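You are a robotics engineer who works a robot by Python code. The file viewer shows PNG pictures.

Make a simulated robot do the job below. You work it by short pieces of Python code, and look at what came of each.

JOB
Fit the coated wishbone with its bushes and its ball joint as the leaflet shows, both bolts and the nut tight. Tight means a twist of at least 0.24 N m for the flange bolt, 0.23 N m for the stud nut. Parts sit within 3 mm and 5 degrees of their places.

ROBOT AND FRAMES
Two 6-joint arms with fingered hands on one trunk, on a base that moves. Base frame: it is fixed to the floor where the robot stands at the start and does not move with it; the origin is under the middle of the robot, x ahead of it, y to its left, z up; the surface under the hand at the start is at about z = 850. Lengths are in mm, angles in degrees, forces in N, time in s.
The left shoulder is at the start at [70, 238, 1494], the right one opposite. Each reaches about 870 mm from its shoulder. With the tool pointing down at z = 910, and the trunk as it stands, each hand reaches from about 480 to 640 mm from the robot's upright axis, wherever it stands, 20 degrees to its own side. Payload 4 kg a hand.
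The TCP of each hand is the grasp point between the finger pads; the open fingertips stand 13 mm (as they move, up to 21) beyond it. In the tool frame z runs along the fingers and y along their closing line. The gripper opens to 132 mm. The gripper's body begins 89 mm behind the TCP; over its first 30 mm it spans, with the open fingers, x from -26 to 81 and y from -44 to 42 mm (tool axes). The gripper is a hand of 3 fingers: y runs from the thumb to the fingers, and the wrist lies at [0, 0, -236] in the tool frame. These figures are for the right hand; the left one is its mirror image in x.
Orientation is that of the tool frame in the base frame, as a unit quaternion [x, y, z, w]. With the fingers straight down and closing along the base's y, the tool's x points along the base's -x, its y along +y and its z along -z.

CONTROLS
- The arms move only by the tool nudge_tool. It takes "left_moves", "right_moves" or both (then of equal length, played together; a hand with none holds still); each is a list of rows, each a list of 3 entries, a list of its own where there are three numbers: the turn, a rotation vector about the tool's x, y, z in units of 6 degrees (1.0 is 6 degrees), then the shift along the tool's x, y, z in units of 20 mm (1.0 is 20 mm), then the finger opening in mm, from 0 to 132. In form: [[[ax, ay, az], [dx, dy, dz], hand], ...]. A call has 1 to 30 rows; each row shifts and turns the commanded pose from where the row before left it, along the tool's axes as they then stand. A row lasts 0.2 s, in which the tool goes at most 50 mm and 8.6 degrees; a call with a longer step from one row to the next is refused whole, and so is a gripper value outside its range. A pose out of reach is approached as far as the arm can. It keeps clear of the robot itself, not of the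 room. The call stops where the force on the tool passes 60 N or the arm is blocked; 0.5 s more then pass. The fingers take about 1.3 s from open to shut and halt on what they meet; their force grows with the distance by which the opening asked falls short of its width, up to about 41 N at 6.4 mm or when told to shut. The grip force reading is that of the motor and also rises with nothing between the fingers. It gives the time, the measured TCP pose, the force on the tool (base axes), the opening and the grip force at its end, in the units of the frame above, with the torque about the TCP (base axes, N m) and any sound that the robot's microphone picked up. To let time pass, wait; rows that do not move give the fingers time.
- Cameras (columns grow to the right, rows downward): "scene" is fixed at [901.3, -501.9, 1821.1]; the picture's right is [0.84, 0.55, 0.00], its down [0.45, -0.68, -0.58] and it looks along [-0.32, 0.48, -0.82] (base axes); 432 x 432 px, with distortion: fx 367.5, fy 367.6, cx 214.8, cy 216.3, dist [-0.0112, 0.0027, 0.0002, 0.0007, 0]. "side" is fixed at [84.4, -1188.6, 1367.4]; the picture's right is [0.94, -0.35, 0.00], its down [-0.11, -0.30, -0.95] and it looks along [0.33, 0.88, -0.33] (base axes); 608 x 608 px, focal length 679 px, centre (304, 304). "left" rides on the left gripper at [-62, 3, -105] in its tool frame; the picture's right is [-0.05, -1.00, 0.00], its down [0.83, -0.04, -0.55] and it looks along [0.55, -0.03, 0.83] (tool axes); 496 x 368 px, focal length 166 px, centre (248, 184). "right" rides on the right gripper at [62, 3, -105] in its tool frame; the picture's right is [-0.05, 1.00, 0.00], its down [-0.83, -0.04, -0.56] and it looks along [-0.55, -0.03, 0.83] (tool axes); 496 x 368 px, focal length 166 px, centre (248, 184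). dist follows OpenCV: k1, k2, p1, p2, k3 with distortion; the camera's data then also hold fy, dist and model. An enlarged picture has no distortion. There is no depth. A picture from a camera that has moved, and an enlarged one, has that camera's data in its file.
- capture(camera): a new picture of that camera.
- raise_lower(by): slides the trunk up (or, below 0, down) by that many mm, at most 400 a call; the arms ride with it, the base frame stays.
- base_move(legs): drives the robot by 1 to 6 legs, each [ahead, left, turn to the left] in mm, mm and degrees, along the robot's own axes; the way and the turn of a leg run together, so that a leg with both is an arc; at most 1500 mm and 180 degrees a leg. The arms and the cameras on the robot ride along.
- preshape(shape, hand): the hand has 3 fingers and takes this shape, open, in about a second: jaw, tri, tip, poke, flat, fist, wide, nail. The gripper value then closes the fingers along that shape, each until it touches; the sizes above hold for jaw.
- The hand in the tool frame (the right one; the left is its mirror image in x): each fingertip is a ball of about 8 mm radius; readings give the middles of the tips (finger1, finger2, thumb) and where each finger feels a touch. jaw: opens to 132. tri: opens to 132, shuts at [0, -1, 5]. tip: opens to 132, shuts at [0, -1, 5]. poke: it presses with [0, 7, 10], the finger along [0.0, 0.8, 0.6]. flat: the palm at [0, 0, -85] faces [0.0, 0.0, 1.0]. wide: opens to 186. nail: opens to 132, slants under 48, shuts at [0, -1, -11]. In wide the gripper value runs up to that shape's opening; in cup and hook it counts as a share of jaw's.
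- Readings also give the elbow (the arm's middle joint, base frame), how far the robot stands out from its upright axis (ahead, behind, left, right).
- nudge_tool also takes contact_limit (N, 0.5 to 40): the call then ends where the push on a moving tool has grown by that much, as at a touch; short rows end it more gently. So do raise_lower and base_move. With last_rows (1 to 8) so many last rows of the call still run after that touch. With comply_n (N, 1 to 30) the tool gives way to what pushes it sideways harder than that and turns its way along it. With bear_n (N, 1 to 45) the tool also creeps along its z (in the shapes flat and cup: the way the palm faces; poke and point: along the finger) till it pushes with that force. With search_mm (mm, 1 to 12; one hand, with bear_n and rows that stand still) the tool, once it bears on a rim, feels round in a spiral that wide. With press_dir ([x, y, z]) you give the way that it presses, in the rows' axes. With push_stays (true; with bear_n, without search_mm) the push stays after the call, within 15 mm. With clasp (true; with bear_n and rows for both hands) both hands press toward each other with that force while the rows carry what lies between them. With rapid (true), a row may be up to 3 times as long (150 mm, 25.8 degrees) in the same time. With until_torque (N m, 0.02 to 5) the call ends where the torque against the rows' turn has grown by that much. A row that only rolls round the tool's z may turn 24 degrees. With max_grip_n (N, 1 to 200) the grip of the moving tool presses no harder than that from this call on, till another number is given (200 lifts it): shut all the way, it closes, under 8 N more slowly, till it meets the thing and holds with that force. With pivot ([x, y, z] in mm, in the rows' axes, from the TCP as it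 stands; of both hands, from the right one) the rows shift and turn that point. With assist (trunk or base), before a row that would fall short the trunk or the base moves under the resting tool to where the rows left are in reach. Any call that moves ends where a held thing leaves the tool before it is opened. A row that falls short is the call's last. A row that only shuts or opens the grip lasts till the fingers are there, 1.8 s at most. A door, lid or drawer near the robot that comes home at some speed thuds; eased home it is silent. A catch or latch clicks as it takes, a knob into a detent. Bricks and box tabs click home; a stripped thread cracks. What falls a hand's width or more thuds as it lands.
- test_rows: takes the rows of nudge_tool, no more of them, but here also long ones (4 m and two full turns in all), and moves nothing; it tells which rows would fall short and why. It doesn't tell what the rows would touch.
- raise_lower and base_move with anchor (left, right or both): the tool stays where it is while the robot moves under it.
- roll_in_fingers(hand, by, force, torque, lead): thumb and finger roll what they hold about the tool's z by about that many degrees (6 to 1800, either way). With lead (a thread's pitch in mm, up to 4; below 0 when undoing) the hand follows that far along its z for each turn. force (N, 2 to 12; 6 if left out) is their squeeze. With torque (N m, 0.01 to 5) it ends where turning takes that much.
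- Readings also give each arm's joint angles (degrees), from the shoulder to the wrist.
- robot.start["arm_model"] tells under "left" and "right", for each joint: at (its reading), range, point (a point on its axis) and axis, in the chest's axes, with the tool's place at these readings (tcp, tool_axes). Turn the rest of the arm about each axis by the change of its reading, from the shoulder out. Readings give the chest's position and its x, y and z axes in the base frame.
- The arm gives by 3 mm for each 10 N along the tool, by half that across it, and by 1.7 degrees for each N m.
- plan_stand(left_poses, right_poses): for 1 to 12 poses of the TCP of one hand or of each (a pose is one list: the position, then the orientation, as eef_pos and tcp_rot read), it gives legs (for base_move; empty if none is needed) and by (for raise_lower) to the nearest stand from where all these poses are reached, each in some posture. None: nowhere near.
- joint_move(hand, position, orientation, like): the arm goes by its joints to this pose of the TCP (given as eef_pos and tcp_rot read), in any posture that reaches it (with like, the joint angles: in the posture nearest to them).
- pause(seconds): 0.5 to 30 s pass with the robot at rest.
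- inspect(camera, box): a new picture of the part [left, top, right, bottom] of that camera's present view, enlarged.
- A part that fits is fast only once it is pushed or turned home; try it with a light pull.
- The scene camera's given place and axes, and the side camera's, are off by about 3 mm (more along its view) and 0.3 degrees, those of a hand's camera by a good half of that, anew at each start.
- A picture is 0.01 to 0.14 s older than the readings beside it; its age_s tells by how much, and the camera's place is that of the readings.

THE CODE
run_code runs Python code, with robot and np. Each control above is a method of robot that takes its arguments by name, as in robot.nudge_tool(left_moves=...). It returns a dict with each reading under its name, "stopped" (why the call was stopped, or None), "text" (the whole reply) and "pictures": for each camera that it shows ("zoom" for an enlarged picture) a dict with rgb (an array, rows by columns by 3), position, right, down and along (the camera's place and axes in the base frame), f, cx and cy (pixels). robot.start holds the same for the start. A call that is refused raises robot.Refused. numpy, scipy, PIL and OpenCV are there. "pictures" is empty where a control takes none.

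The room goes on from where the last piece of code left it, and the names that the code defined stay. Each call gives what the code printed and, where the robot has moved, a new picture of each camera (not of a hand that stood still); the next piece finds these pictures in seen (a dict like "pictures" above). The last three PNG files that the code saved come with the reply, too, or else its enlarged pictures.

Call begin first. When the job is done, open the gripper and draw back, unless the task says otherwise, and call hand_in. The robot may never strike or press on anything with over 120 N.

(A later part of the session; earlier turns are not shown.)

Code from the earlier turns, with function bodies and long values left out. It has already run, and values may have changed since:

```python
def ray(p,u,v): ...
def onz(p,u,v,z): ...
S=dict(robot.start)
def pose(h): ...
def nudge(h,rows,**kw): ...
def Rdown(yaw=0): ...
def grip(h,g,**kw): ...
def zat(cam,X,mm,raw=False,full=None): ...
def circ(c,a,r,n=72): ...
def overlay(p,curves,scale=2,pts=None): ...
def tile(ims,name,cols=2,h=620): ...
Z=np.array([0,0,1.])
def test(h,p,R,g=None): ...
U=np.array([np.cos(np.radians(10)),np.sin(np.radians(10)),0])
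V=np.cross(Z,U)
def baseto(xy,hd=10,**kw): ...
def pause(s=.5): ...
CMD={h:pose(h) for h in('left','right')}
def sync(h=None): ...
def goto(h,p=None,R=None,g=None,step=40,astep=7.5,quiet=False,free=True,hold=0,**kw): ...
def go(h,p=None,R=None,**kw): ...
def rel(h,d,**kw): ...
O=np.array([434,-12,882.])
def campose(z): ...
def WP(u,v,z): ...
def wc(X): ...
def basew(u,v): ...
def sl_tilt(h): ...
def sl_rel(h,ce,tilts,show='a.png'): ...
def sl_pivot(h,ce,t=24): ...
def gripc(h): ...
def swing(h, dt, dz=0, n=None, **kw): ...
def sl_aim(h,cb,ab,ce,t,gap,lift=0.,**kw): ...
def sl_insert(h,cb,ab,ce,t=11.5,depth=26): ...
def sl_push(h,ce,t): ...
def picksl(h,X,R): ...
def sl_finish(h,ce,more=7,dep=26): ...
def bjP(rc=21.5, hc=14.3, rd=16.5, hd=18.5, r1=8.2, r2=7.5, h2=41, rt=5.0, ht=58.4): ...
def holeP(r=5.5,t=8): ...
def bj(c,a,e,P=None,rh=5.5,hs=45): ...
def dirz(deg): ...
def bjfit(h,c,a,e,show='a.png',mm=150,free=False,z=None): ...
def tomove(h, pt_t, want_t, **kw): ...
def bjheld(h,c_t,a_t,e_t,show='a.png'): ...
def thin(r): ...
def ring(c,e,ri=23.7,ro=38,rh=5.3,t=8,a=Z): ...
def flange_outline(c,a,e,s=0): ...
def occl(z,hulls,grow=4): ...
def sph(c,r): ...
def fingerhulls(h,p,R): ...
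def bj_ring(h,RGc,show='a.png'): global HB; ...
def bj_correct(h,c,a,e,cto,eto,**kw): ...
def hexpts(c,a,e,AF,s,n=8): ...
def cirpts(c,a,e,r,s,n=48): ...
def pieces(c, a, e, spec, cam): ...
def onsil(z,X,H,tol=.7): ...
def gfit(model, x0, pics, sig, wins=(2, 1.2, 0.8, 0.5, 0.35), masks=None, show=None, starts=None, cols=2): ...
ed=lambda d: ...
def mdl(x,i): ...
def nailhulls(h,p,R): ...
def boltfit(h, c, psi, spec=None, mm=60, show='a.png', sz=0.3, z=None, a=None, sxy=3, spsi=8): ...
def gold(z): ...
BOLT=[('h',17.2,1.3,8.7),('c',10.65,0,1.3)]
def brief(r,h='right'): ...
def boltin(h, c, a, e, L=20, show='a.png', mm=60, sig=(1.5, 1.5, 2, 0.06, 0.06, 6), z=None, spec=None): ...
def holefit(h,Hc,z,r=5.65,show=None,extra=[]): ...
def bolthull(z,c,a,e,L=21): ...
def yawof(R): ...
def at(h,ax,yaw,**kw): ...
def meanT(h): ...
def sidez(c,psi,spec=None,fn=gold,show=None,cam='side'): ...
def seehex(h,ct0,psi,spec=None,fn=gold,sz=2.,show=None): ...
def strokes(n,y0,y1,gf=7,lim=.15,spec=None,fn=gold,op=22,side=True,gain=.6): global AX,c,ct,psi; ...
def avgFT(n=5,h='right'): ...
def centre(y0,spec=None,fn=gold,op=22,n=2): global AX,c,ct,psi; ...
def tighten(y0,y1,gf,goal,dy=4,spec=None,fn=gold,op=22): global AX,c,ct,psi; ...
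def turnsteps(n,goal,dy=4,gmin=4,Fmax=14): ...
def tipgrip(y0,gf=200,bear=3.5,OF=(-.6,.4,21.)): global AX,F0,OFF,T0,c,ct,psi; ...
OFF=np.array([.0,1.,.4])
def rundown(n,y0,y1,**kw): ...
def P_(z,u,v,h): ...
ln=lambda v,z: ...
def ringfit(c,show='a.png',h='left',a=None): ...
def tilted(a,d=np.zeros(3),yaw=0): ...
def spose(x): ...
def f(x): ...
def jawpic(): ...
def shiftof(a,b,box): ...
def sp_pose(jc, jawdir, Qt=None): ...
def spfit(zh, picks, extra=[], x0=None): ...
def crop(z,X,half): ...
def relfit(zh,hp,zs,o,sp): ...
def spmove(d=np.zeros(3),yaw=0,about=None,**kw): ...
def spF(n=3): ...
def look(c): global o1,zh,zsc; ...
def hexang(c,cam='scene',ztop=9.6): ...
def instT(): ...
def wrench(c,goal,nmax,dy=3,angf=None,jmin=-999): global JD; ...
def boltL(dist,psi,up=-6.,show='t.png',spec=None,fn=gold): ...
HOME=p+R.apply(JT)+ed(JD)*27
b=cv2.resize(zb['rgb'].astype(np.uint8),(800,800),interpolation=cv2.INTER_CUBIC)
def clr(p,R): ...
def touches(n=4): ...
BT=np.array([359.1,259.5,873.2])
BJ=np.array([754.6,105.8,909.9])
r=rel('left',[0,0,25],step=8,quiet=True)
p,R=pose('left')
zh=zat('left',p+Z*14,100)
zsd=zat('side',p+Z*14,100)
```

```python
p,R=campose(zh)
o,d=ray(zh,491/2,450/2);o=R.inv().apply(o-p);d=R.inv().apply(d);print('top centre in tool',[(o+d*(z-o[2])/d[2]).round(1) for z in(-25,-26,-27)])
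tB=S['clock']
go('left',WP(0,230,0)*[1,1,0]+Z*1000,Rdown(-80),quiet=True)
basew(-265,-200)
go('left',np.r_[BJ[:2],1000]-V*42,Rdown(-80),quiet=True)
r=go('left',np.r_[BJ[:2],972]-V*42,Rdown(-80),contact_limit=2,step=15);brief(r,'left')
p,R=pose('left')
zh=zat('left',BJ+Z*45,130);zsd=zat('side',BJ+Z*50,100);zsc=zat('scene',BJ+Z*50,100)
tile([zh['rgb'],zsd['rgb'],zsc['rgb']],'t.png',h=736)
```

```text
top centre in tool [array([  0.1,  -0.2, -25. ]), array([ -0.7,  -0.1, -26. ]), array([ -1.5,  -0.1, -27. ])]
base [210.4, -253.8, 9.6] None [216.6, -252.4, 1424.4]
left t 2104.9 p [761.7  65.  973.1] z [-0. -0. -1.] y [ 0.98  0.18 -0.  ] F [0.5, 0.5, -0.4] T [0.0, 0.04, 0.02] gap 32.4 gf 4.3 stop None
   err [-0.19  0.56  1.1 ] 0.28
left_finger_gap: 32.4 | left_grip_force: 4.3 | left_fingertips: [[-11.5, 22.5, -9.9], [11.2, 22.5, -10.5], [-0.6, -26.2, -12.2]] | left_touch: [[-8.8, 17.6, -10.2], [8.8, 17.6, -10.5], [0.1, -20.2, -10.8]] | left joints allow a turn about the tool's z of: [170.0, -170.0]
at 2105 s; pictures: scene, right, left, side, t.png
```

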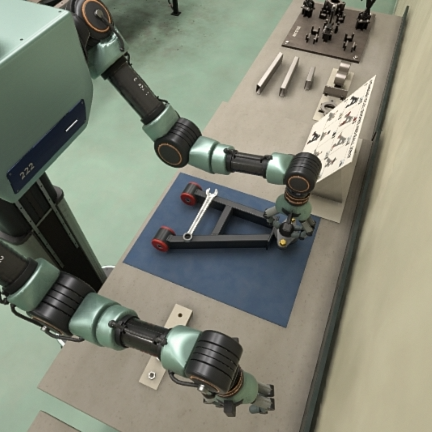

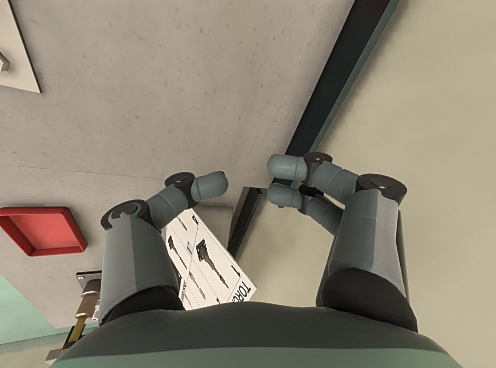

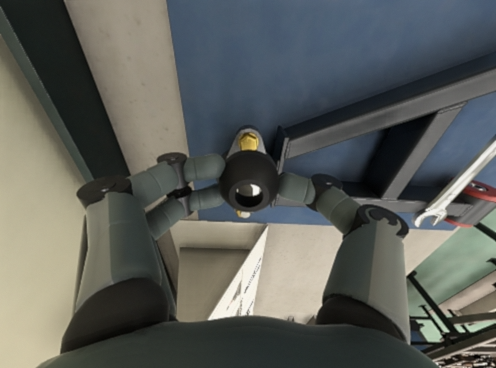

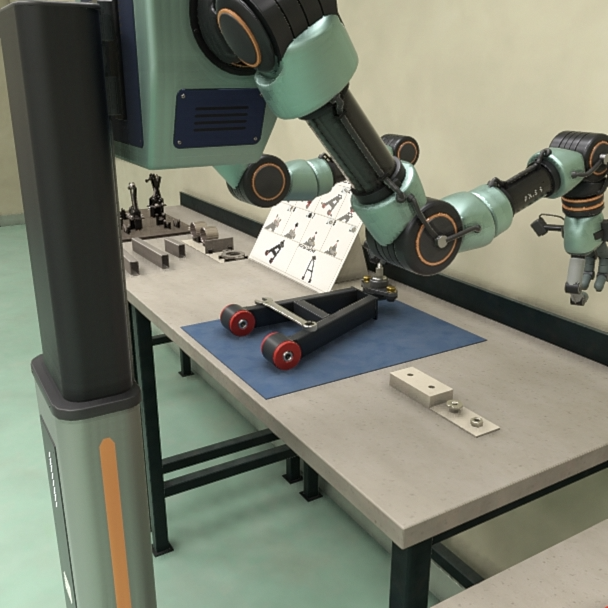

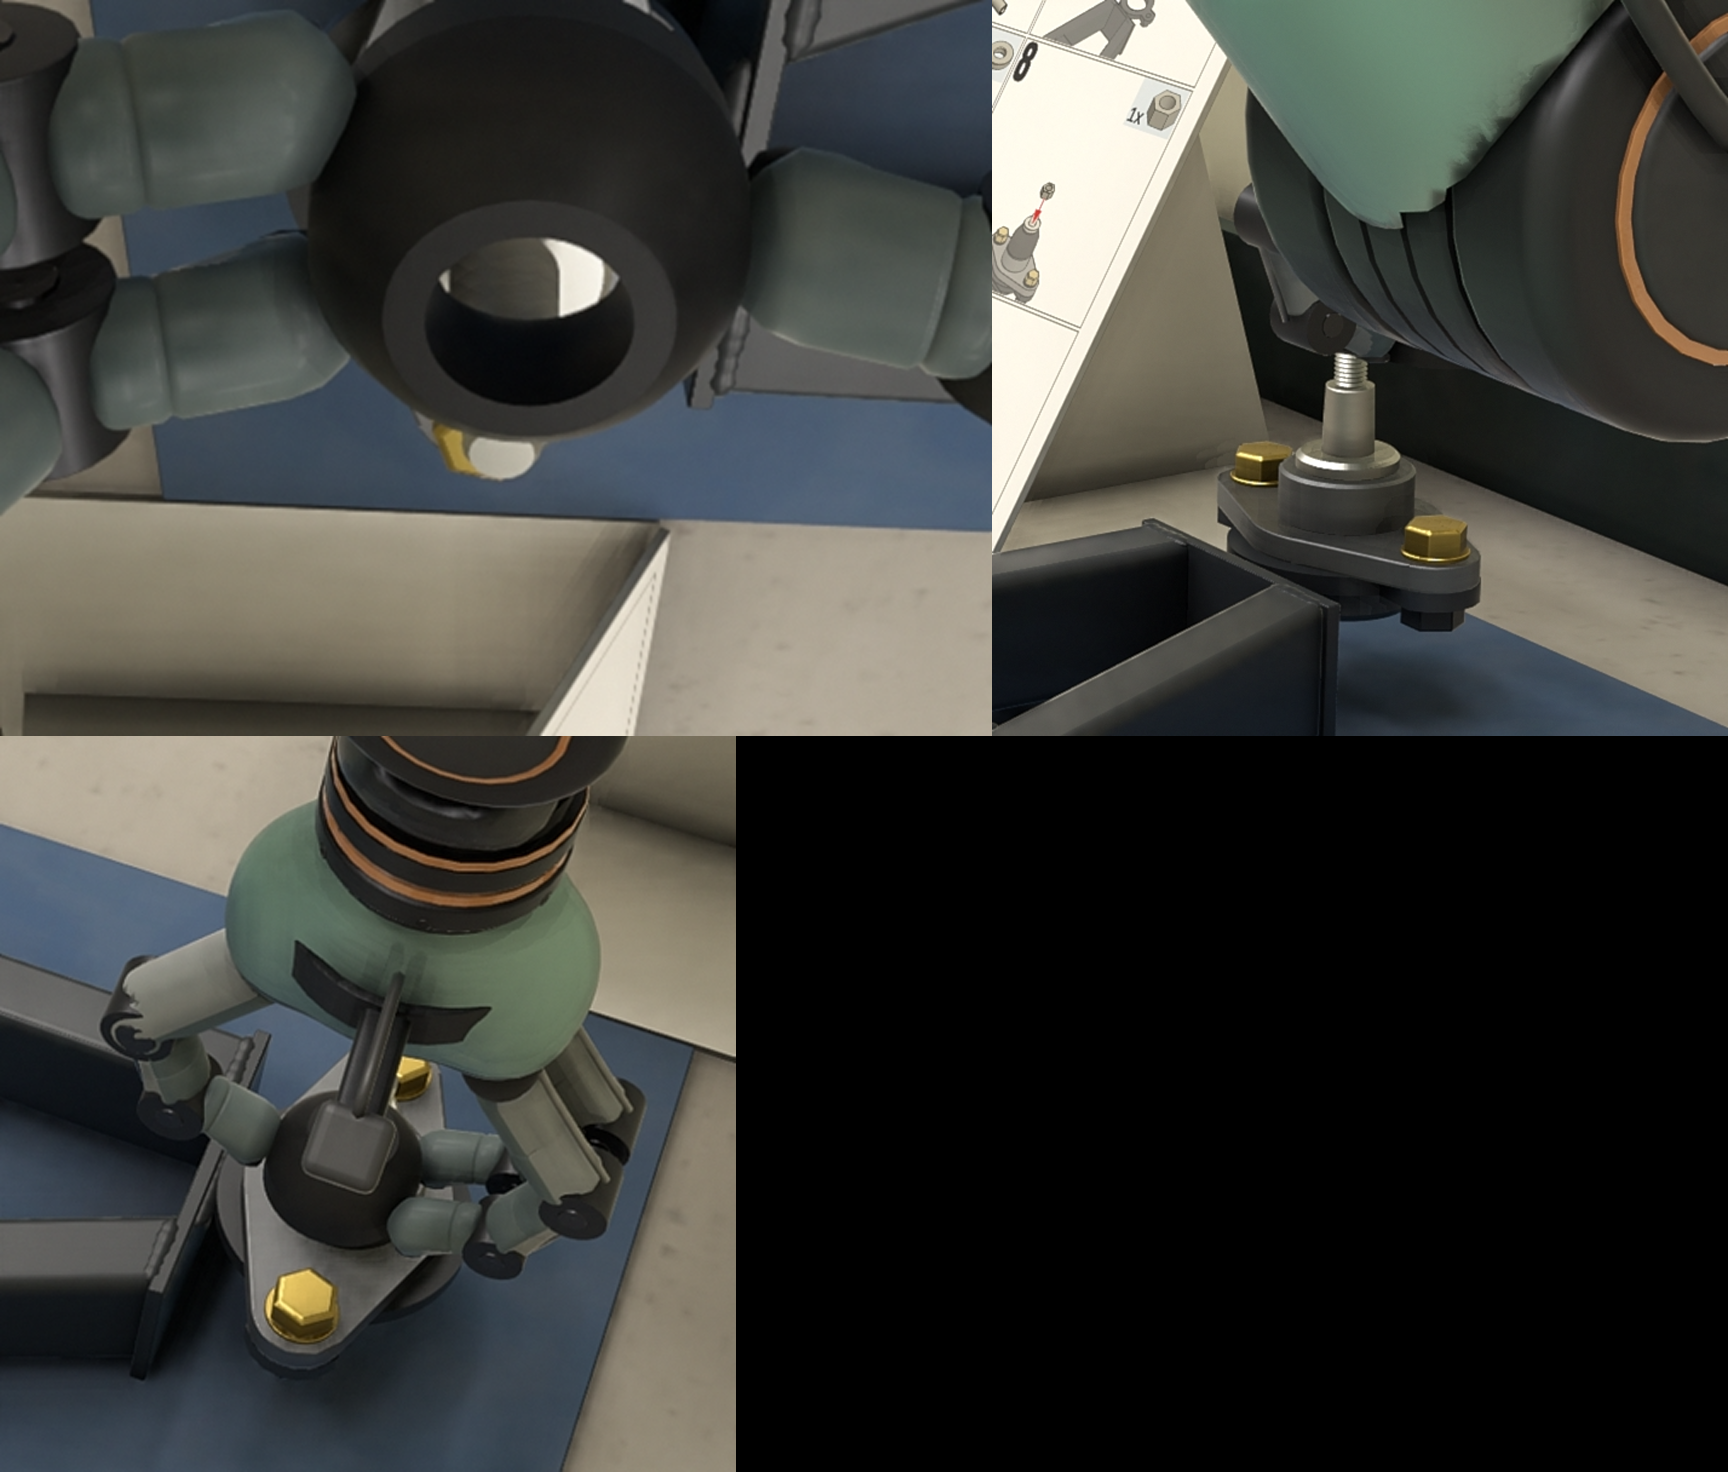

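```python
p,R=campose(zh)
ST=onz(zh,502/2,455/2,969.);print('stud',ST,'tool',R.inv().apply(ST-p))
o,d=ray(zh,529/2,320/2);o=R.inv().apply(o-p);d=R.inv().apply(d);bt=o+d*(-25.5-o[2])/d[2];print('boot top',bt)
rel('left',[0,0,5],quiet=True)
tg=ST-R.apply(bt*[1,1,0])
go('left',np.r_[tg[:2],978],Rdown(-80),quiet=True,step=15)
r=go('left',np.r_[tg[:2],958],Rdown(-80),contact_limit=1.5,step=4);brief(r,'left')
p,R=pose('left')
zh=zat('left',p+Z*15,90);zsd=zat('side',BJ+Z*50,100)
tile([zh['rgb'],zsd['rgb']],'t.png',h=736)
```

```text
stud [753.82 107.39 969.  ] tool [42.73  0.28  3.84]
boot top [ -0.75  -0.29 -25.5 ]
left t 2108.1 p [753.8 107.4 958.5] z [-0. -0. -1.] y [ 0.98  0.18 -0.  ] F [0.9, 0.2, 0.8] T [-0.03, -0.02, 0.01] gap 32.4 gf 3.7 stop None
   err [-0.17 -0.78  0.5 ] 0.4
left_finger_gap: 32.4 | left_grip_force: 3.7 | left_fingertips: [[-11.5, 22.5, -9.9], [11.2, 22.5, -10.5], [-0.6, -26.2, -12.2]] | left_touch: [[-8.7, 17.8, -10.5], [9.2, 18.3, -10.3], [0.1, -19.7, -10.3]] | left joints allow a turn about the tool's z of: [170.0, -170.0]
at 2108 s; pictures: scene, left, side, t.png
```

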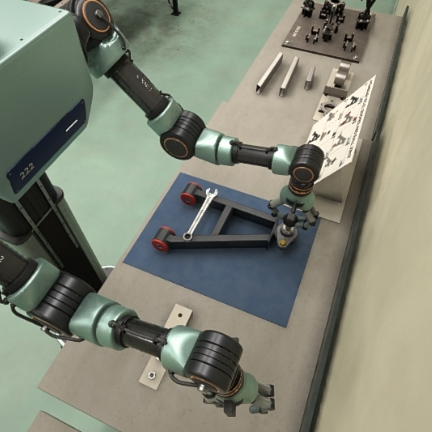

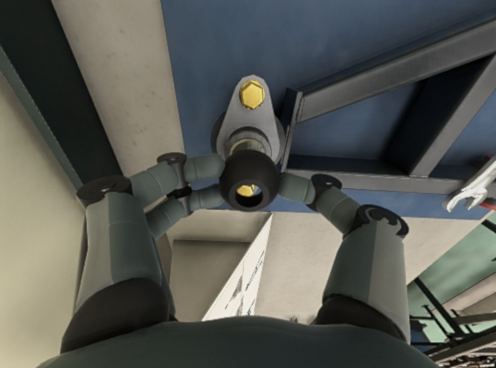

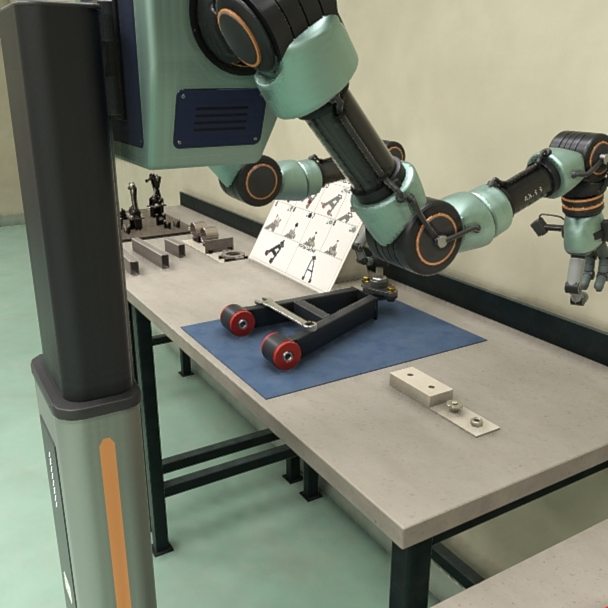

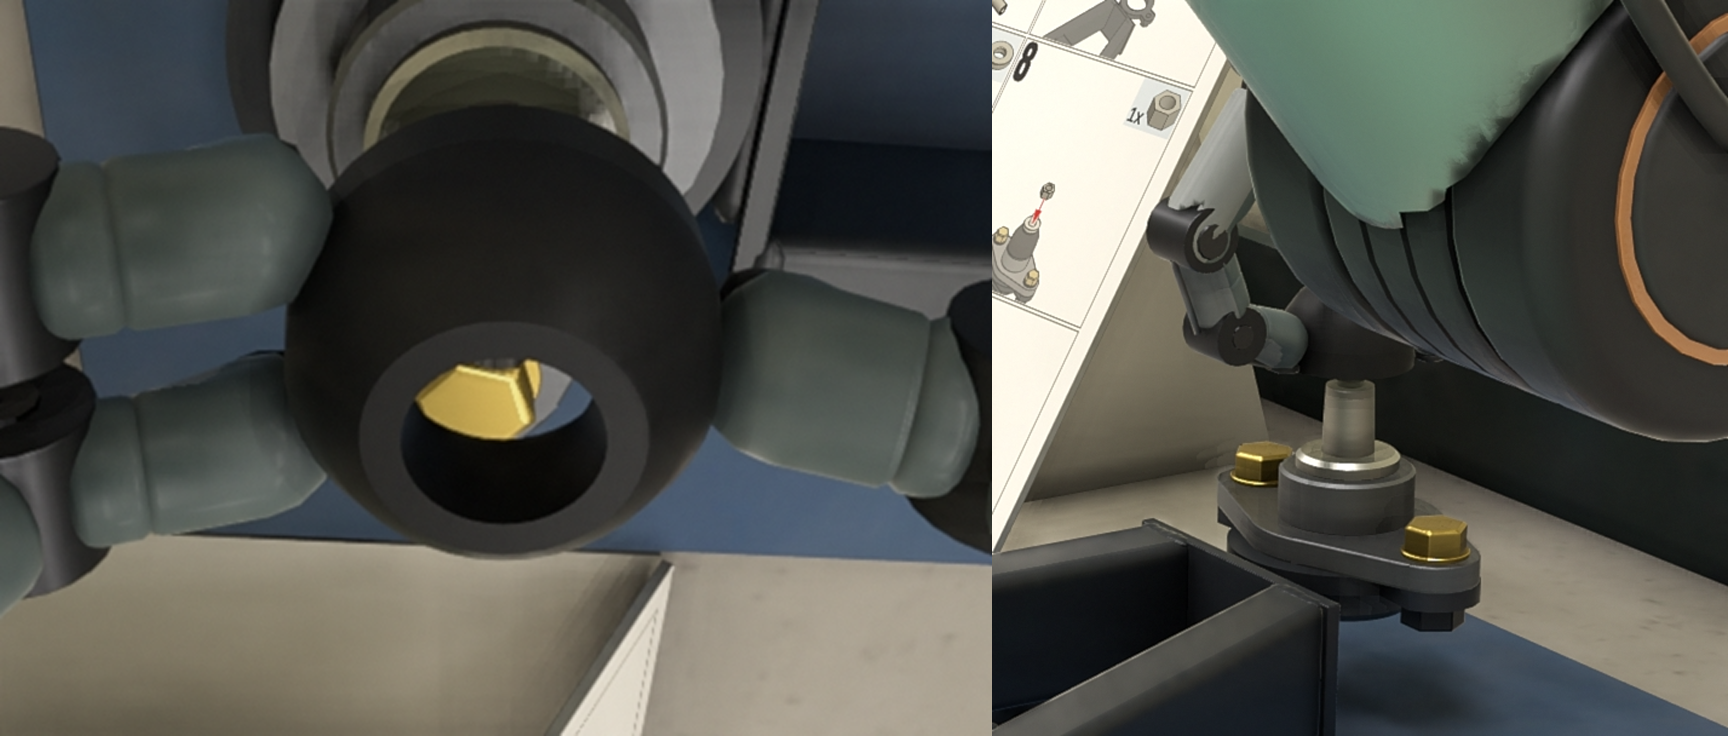

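```python
r=go('left',np.r_[tg[:2],943.5],Rdown(-80),contact_limit=1.5,step=3);brief(r,'left')
p,R=pose('left')
zh=zat('left',p+Z*15,90);zsd=zat('side',BJ+Z*50,100)
tile([zh['rgb'],zsd['rgb']],'t.png',h=736)
```

```text
left t 2109.5 p [753.9 109.3 946.3] z [ 0.01  0.   -1.  ] y [0.99 0.17 0.01] F [-0.4, 0.2, -0.2] T [-0.03, 0.01, -0.02] gap 31.9 gf 4.6 stop None
   err [-0.07  1.12  2.8 ] 0.5
left_finger_gap: 31.9 | left_grip_force: 4.6 | left_fingertips: [[-12.6, 23.6, -11.1], [11.2, 22.5, -10.5], [0.3, -26.4, -11.2]] | left_touch: [[-6.8, 17.6, -7.4], [7.8, 18.2, -8.0], [0.7, -20.0, -9.9]] | left joints allow a turn about the tool's z of: [170.0, -170.0]
at 2110 s; pictures: scene, left, side, t.png
```

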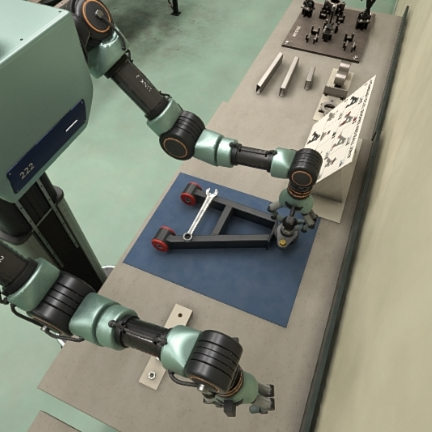

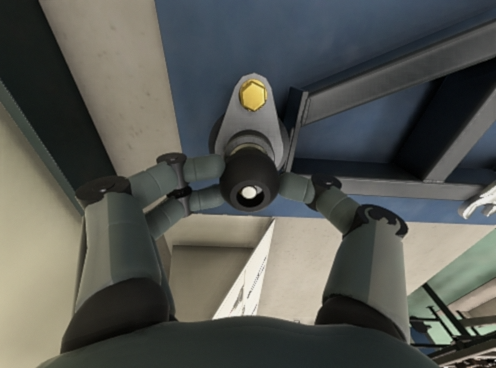

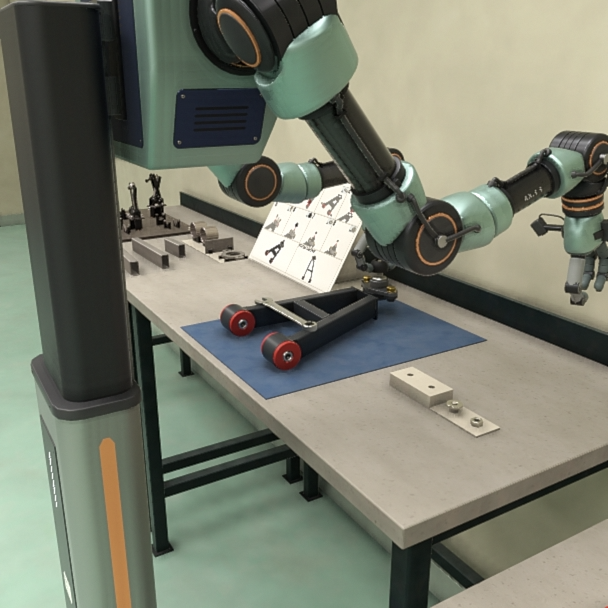

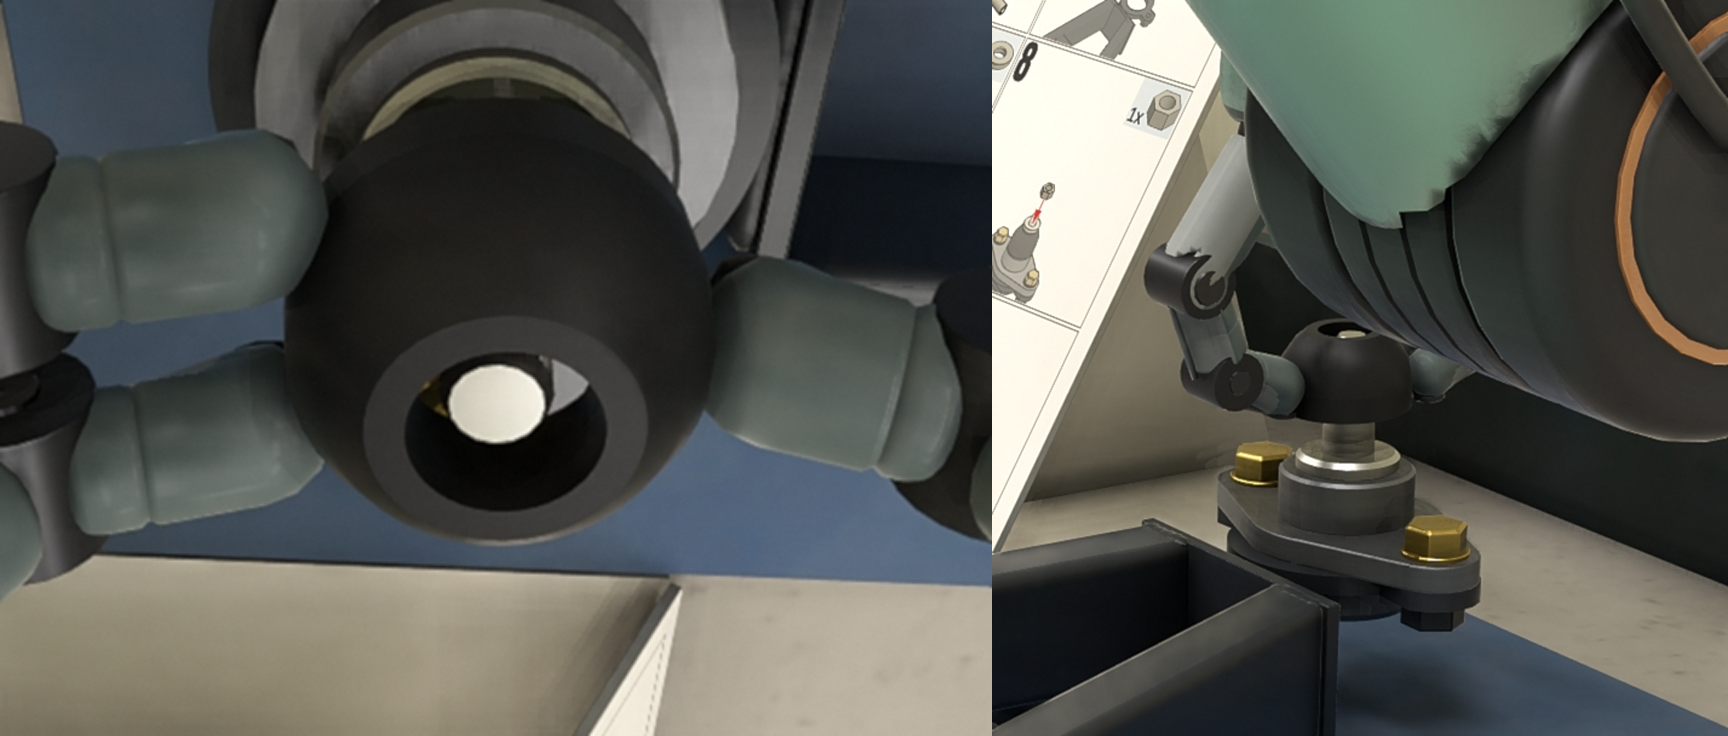

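```python
r=go('left',np.r_[tg[:2]+U[:2]*.5-V[:2]*.8,922.],Rdown(-80),contact_limit=2,step=3);brief(r,'left')
print(avgFT(1,'left'))
p,R=pose('left')
zh=zat('left',p+Z*15,90);zsd=zat('side',BJ+Z*40,100)
tile([zh['rgb'],zsd['rgb']],'t.png',h=736)
```

```text
left t 2111.6 p [755.  107.1 928.6] z [ 0.01  0.   -1.  ] y [0.98 0.17 0.01] F [-0.8, -1.8, -0.6] T [0.04, 0.03, 0.02] gap 32.0 gf 3.8 stop stopped in row 8 (left hand): the force on the tool changed by as much as was asked; the commanded pose now lies on the row's line, as far along as the tool got
   err [ 0.39 -0.38  6.6 ] 0.41
left_finger_gap: 32.0 | left_grip_force: 3.8 | left_fingertips: [[-12.6, 23.6, -11.1], [11.2, 22.5, -10.5], [0.3, -26.4, -11.2]] | left_touch: [[-6.8, 17.5, -5.6], [7.2, 17.9, -7.5], [-0.4, -20.7, -9.8]] | left joints allow a turn about the tool's z of: [170.0, -170.0] | stopped in row 8 (left hand): the force on the tool changed by as much as was asked; the commanded pose now lies on the row's line, as far along as the tool got
(array([-0.4 , -1.91, -0.39]), array([ 0.04, -0.01,  0.03]))
at 2112 s; pictures: scene, left, side, t.png
```

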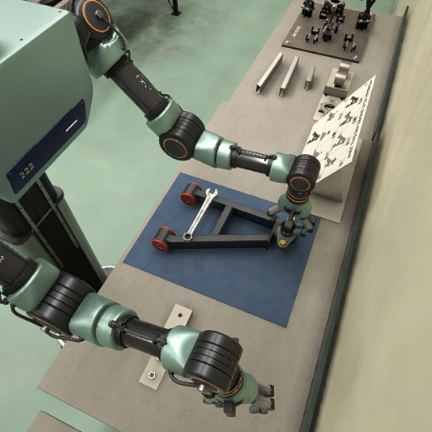

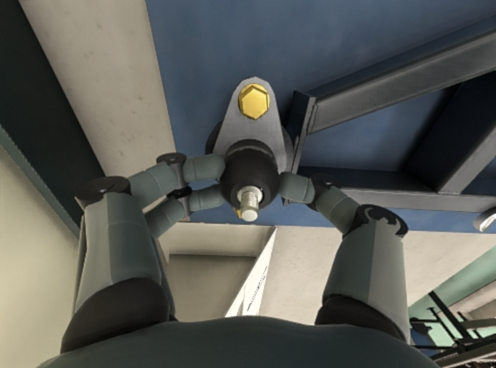

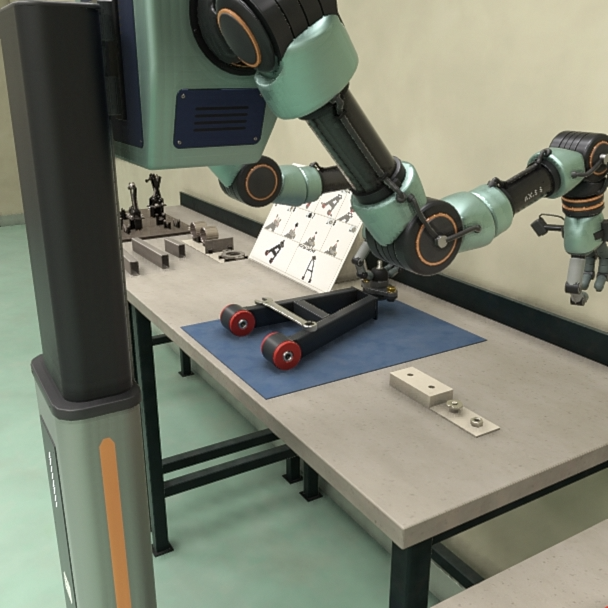

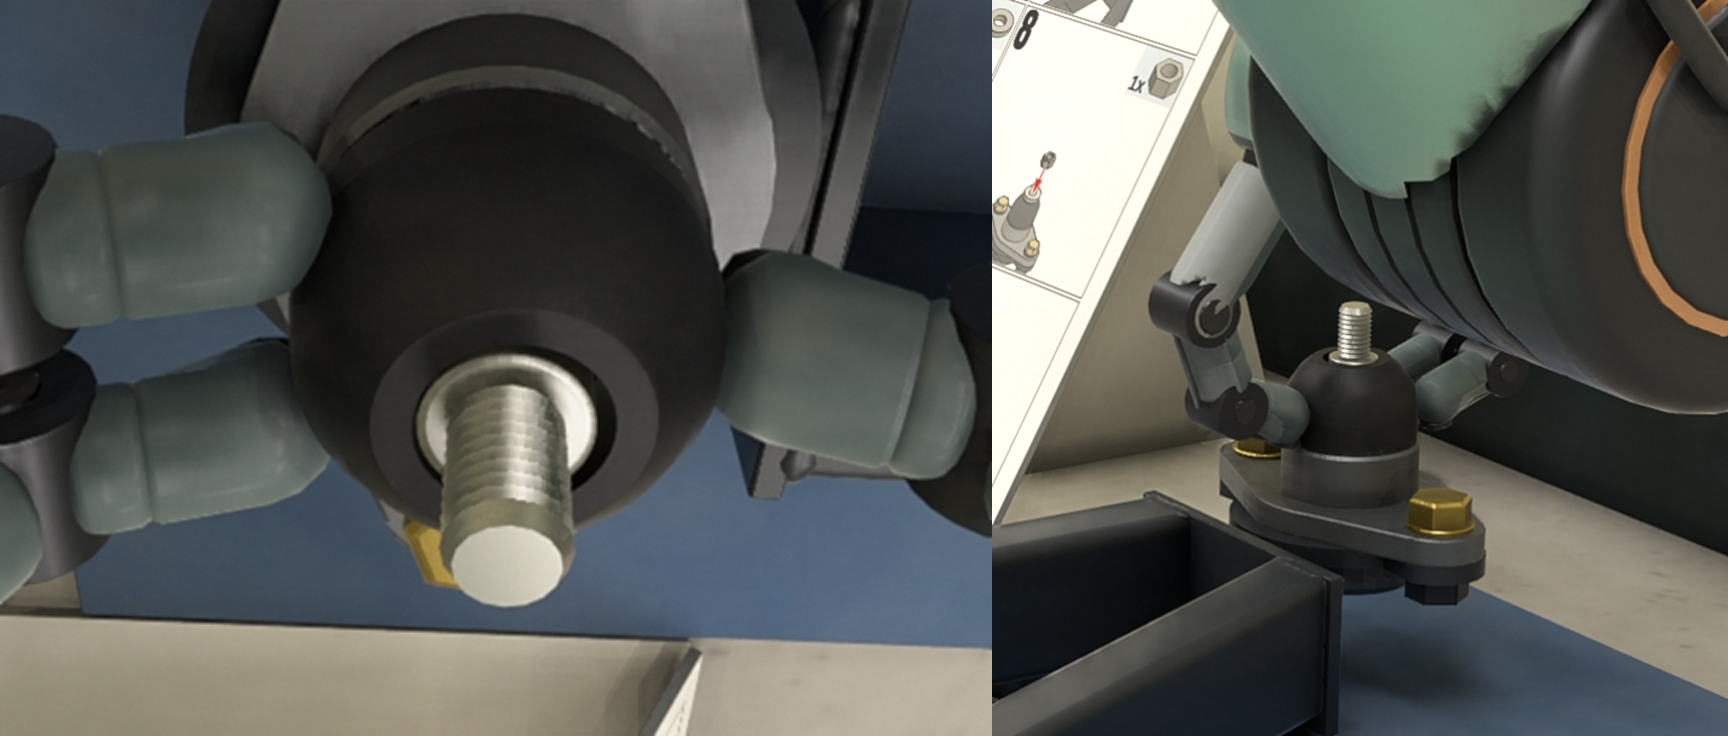

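```python
goto('left',CMD['left'][0]-V*.9,quiet=True,free=False)
for i in range(7):
    r=goto('left',CMD['left'][0]-Z*1.,quiet=True,free=False)
    F,T=avgFT(1,'left');print(pose('left')[0],F.round(2),S['left_touch'],r.get('heard'))
    if F[2]>2.5: break
p,R=pose('left')
zh=zat('left',p+Z*15,90);zsd=zat('side',BJ+Z*40,100)
tile([zh['rgb'],zsd['rgb']],'t.png',h=736)
```

```text
[754.9 107.  928.2] [-0.79 -0.94  0.05] [[-8.1, 17.5, -8.1], [8.2, 18.1, -8.9], [-0.6, -19.4, -11.3]] None
[753.3 107.6 926.7] [-0.46 -0.99  0.15] [[-7.4, 19.5, -8.2], [8.2, 18.2, -9.2], [0.0, -20.4, -10.3]] None
[754.3 107.7 925.7] [-0.75 -0.35  1.39] [[-8.5, 17.6, -7.9], [8.4, 18.2, -8.2], [0.4, -20.7, -11.2]] None
[754.2 107.7 925.5] [-0.28 -0.76  2.34] [[-7.9, 18.3, -8.1], [7.7, 17.9, -8.6], [0.1, -21.1, -11.3]] None
[754.  106.2 925.2] [-2.52 -1.12  5.02] [[-7.5, 18.1, -8.0], [9.1, 18.3, -9.7], [0.7, -20.1, -11.1]] snap
at 2117 s; pictures: scene, side, t.png
```

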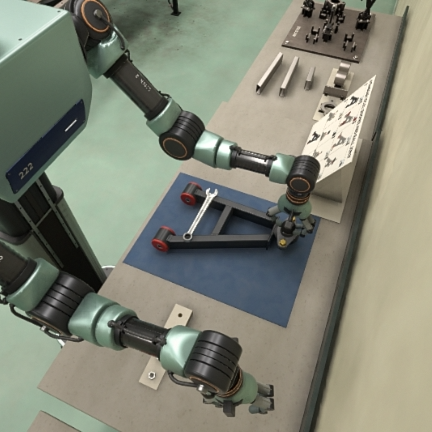

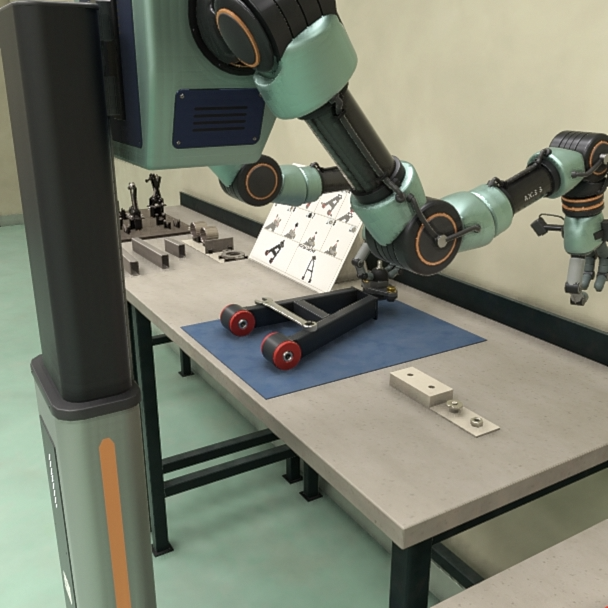

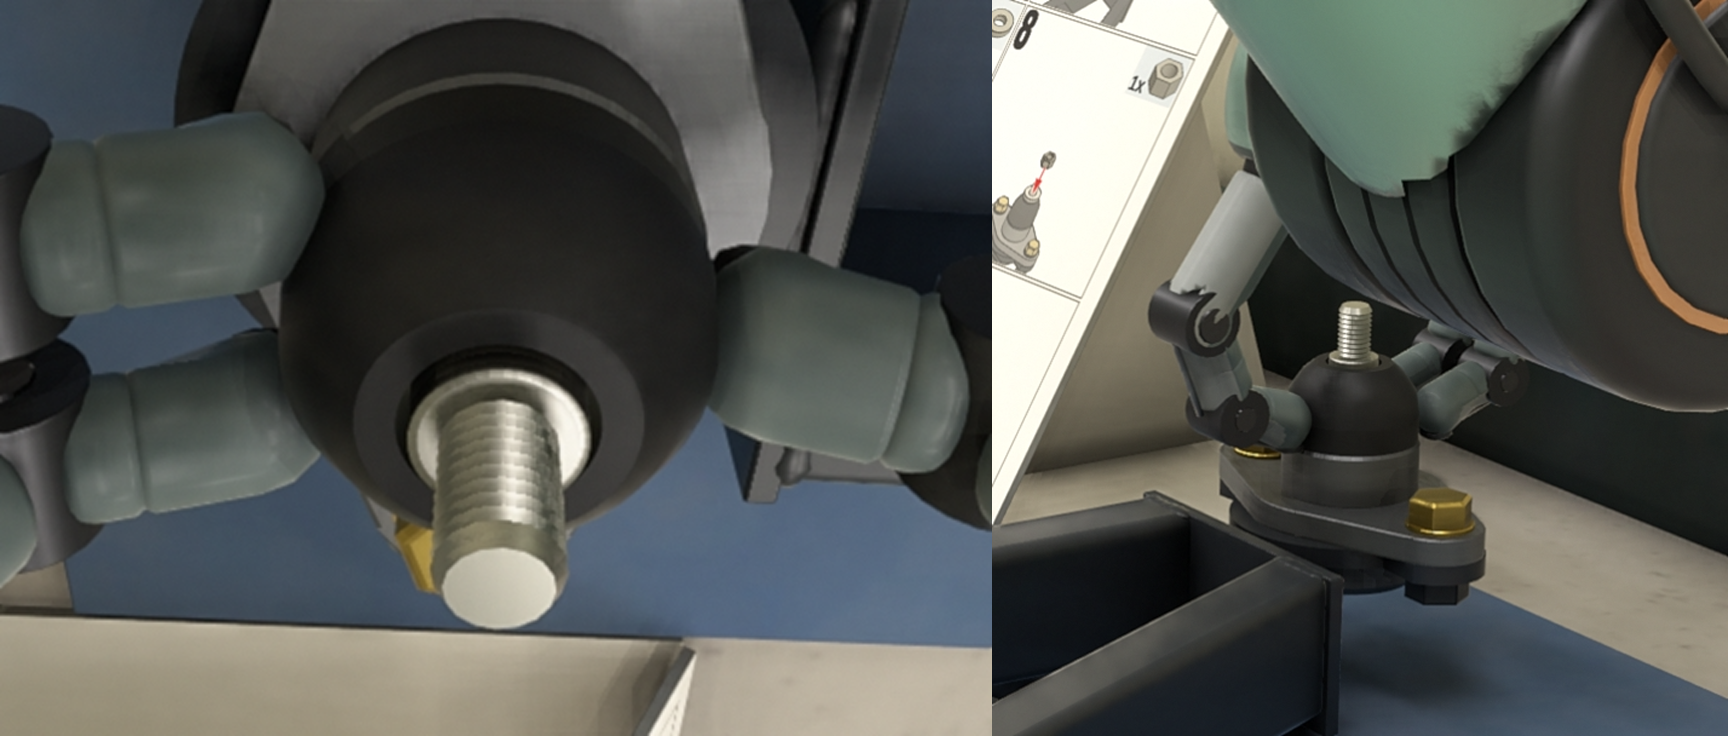

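```python
for i in range(4):
    r=goto('left',CMD['left'][0]+Z*1.,quiet=True,free=False)
    F,T=avgFT(1,'left');print(pose('left')[0],F.round(2),r.get('heard'))
    if F[2]<-1.2: break
r=nudge('left',[[[0,0,0],[0,0,0],g_] for g_ in (38.,44.,47.,47.)]);print(r.get('heard'))
sync('left');rel('left',[0,0,65],contact_limit=3,step=15,quiet=True)
go('left',WP(200,130,0)*[1,1,0]+Z*1010,Rdown(-80),quiet=True)
tile([zat('scene',BJ+Z*30,100)['rgb'],zat('side',BJ+Z*30,100)['rgb']],'t.png',h=736)
```

```text
[753.9 106.2 925.4] [-2.37 -1.96  3.91] None
[754.9 106.  925.2] [-2.44 -1.67  2.23] None
[755.  106.  925.6] [-2.42 -0.68  0.44] None
[753.9 106.8 925.8] [-2.25 -1.71 -0.23] None
None
at 2127 s; pictures: scene, left, side, t.png
```

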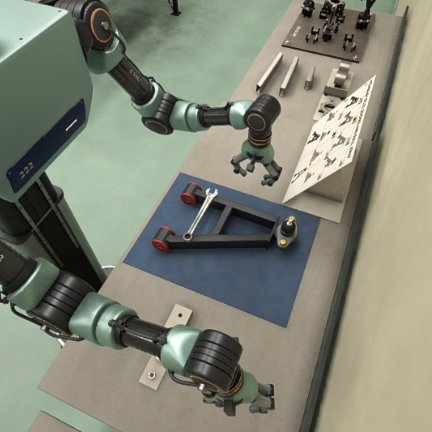

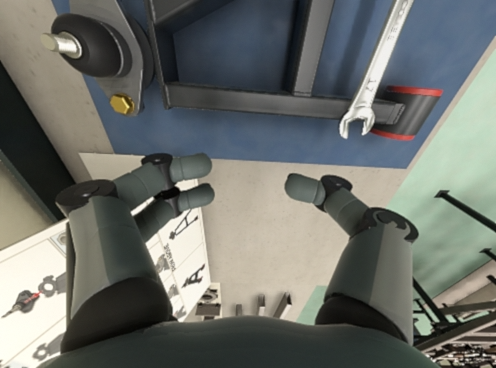

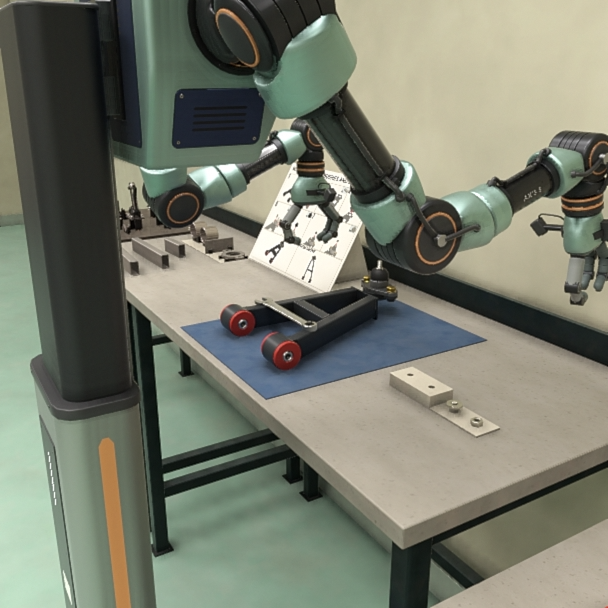

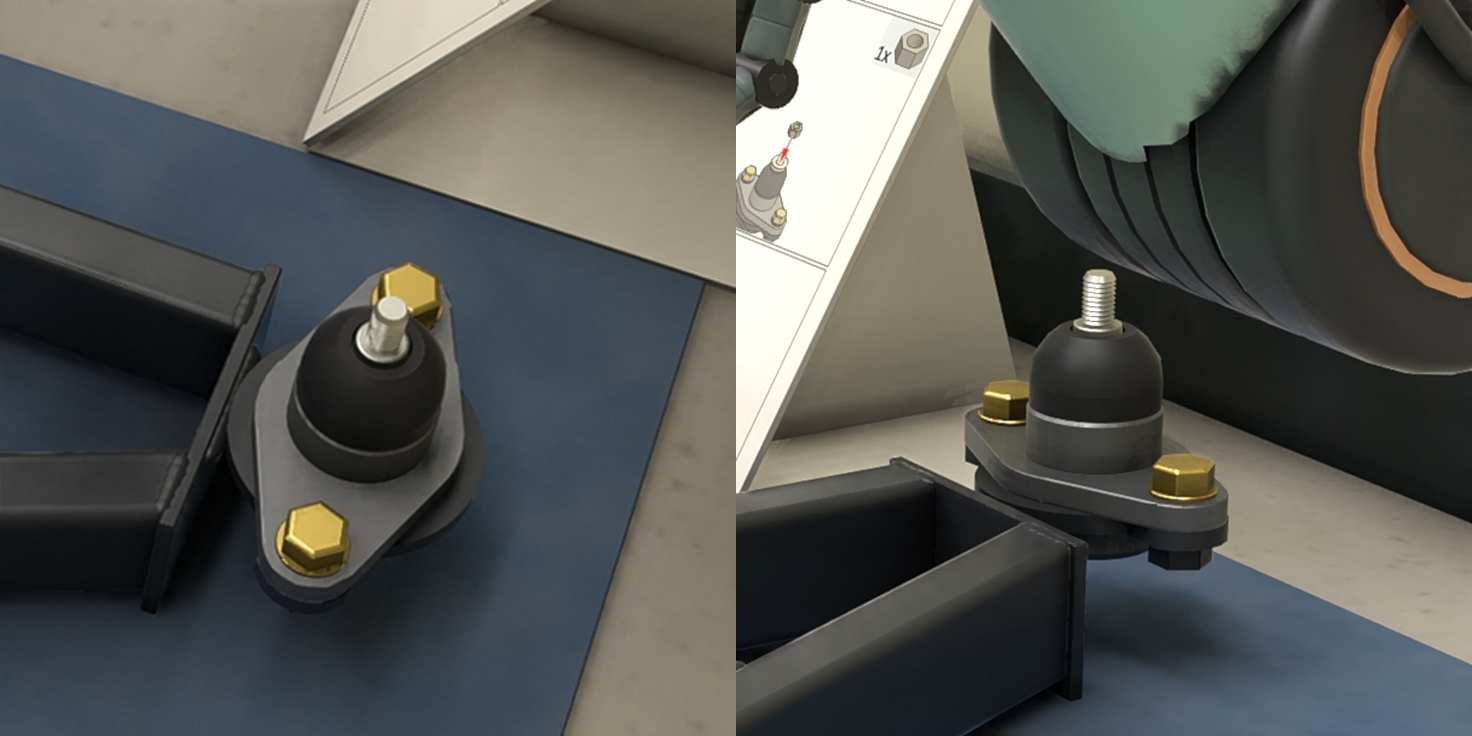

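```python
print(HOME)
print(BOLT,OFF,pose('right'),S['right_shape'])
```

```text
[757.97  60.96 920.  ]
[('h', 17.2, 1.3, 8.7), ('c', 10.65, 0, 1.3)] [0.  1.  0.4] (array([ 882.2, -377. , 1020. ]), Rotation.from_matrix(array([[-0.49,  0.84,  0.25],
                            [ 0.87,  0.49,  0.04],
                            [-0.09,  0.24, -0.97]]))) nail
at 2127 s; pictures: none, as the robot has not moved
```

```python
rel('left',[0,0,25],quiet=True)
b=O-280*U-30*V;baseto(b,12);pause();sync()
WA=np.array([650,-370,865.])
print(test('right',WA+Z*60,Rdown(40)),test('right',WA+Z*60,Rdown(-80)),test('right',WA+Z*60,Rdown(100)))
tile([zat('scene',WA+[5,-25,0],100)['rgb'],zat('side',WA+[5,-25,0],100)['rgb']],'t.png',h=736)
print(S['right_joints'] if 'right_joints' in S else [k_ for k_ in S if 'joint' in k_])
```

```text
Traceback (most recent call last):
  File "code228", line 1, in <module>
    rel('left',[0,0,25],quiet=True)
    ~~~^^^^^^^^^^^^^^^^^^^^^^^^^^^^
  File "code22", line 43, in rel
    def rel(h,d,**kw): return go(h,CMD[h][0]+np.array(d,float),**kw)
                              ~~^^^^^^^^^^^^^^^^^^^^^^^^^^^^^^^^^^^^
  File "code22", line 29, in go
    if not ok: raise Exception(t)
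               ^^^^^^^^^^^^^^^^^^
Exception: left hand would fall short: row 1 (row 1: joint 5 at its end (1 is at the shoulder); short by 23.0 mm and 0.0 degrees; the last pose is in reach with the trunk moved by 50.0 mm; with assist the robot looks for a place from which the rows are in reach)
at 2127 s; pictures: scene, side
```

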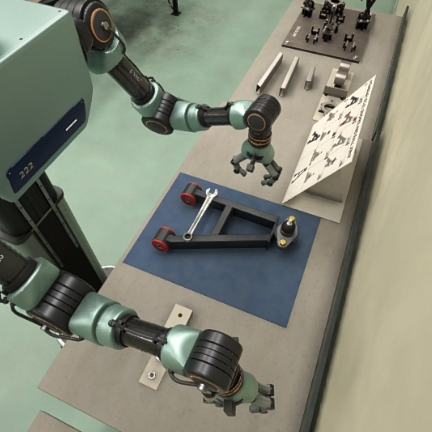

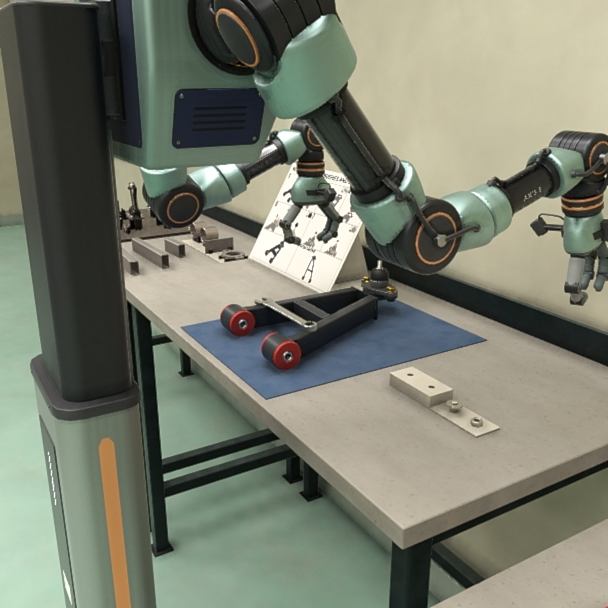

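```python
b=O-280*U-30*V;baseto(b,12);pause();sync()
WA=np.array([650,-370,865.])
for y_ in (40,-80,100,-20): print(y_,test('right',WA+Z*60,Rdown(y_)),test('right',WA-Z*10,Rdown(y_)))
tile([zat('scene',WA+[5,-25,0],100)['rgb'],zat('side',WA+[5,-25,0],100)['rgb']],'t.png',h=736)
```

```text
base [165.1, -88.3, 11.7] None [168.4, -90.5, 1425.4]
40 (True, 'every row is in reach') (True, 'every row is in reach')
-80 (True, 'every row is in reach') (True, 'every row is in reach')
100 (True, 'every row is in reach') (False, 'right hand would fall short: row 22 (row 22: joint 6 at its end (1 is at the shoulder); short by 12.0 mm and 6.0 degrees; another posture of the arm reaches the last pose; with assist the robot looks for a place from which the rows are in reach)')
-20 (True, 'every row is in reach') (True, 'every row is in reach')
at 2130 s; pictures: scene, right, left, side, t.png
```

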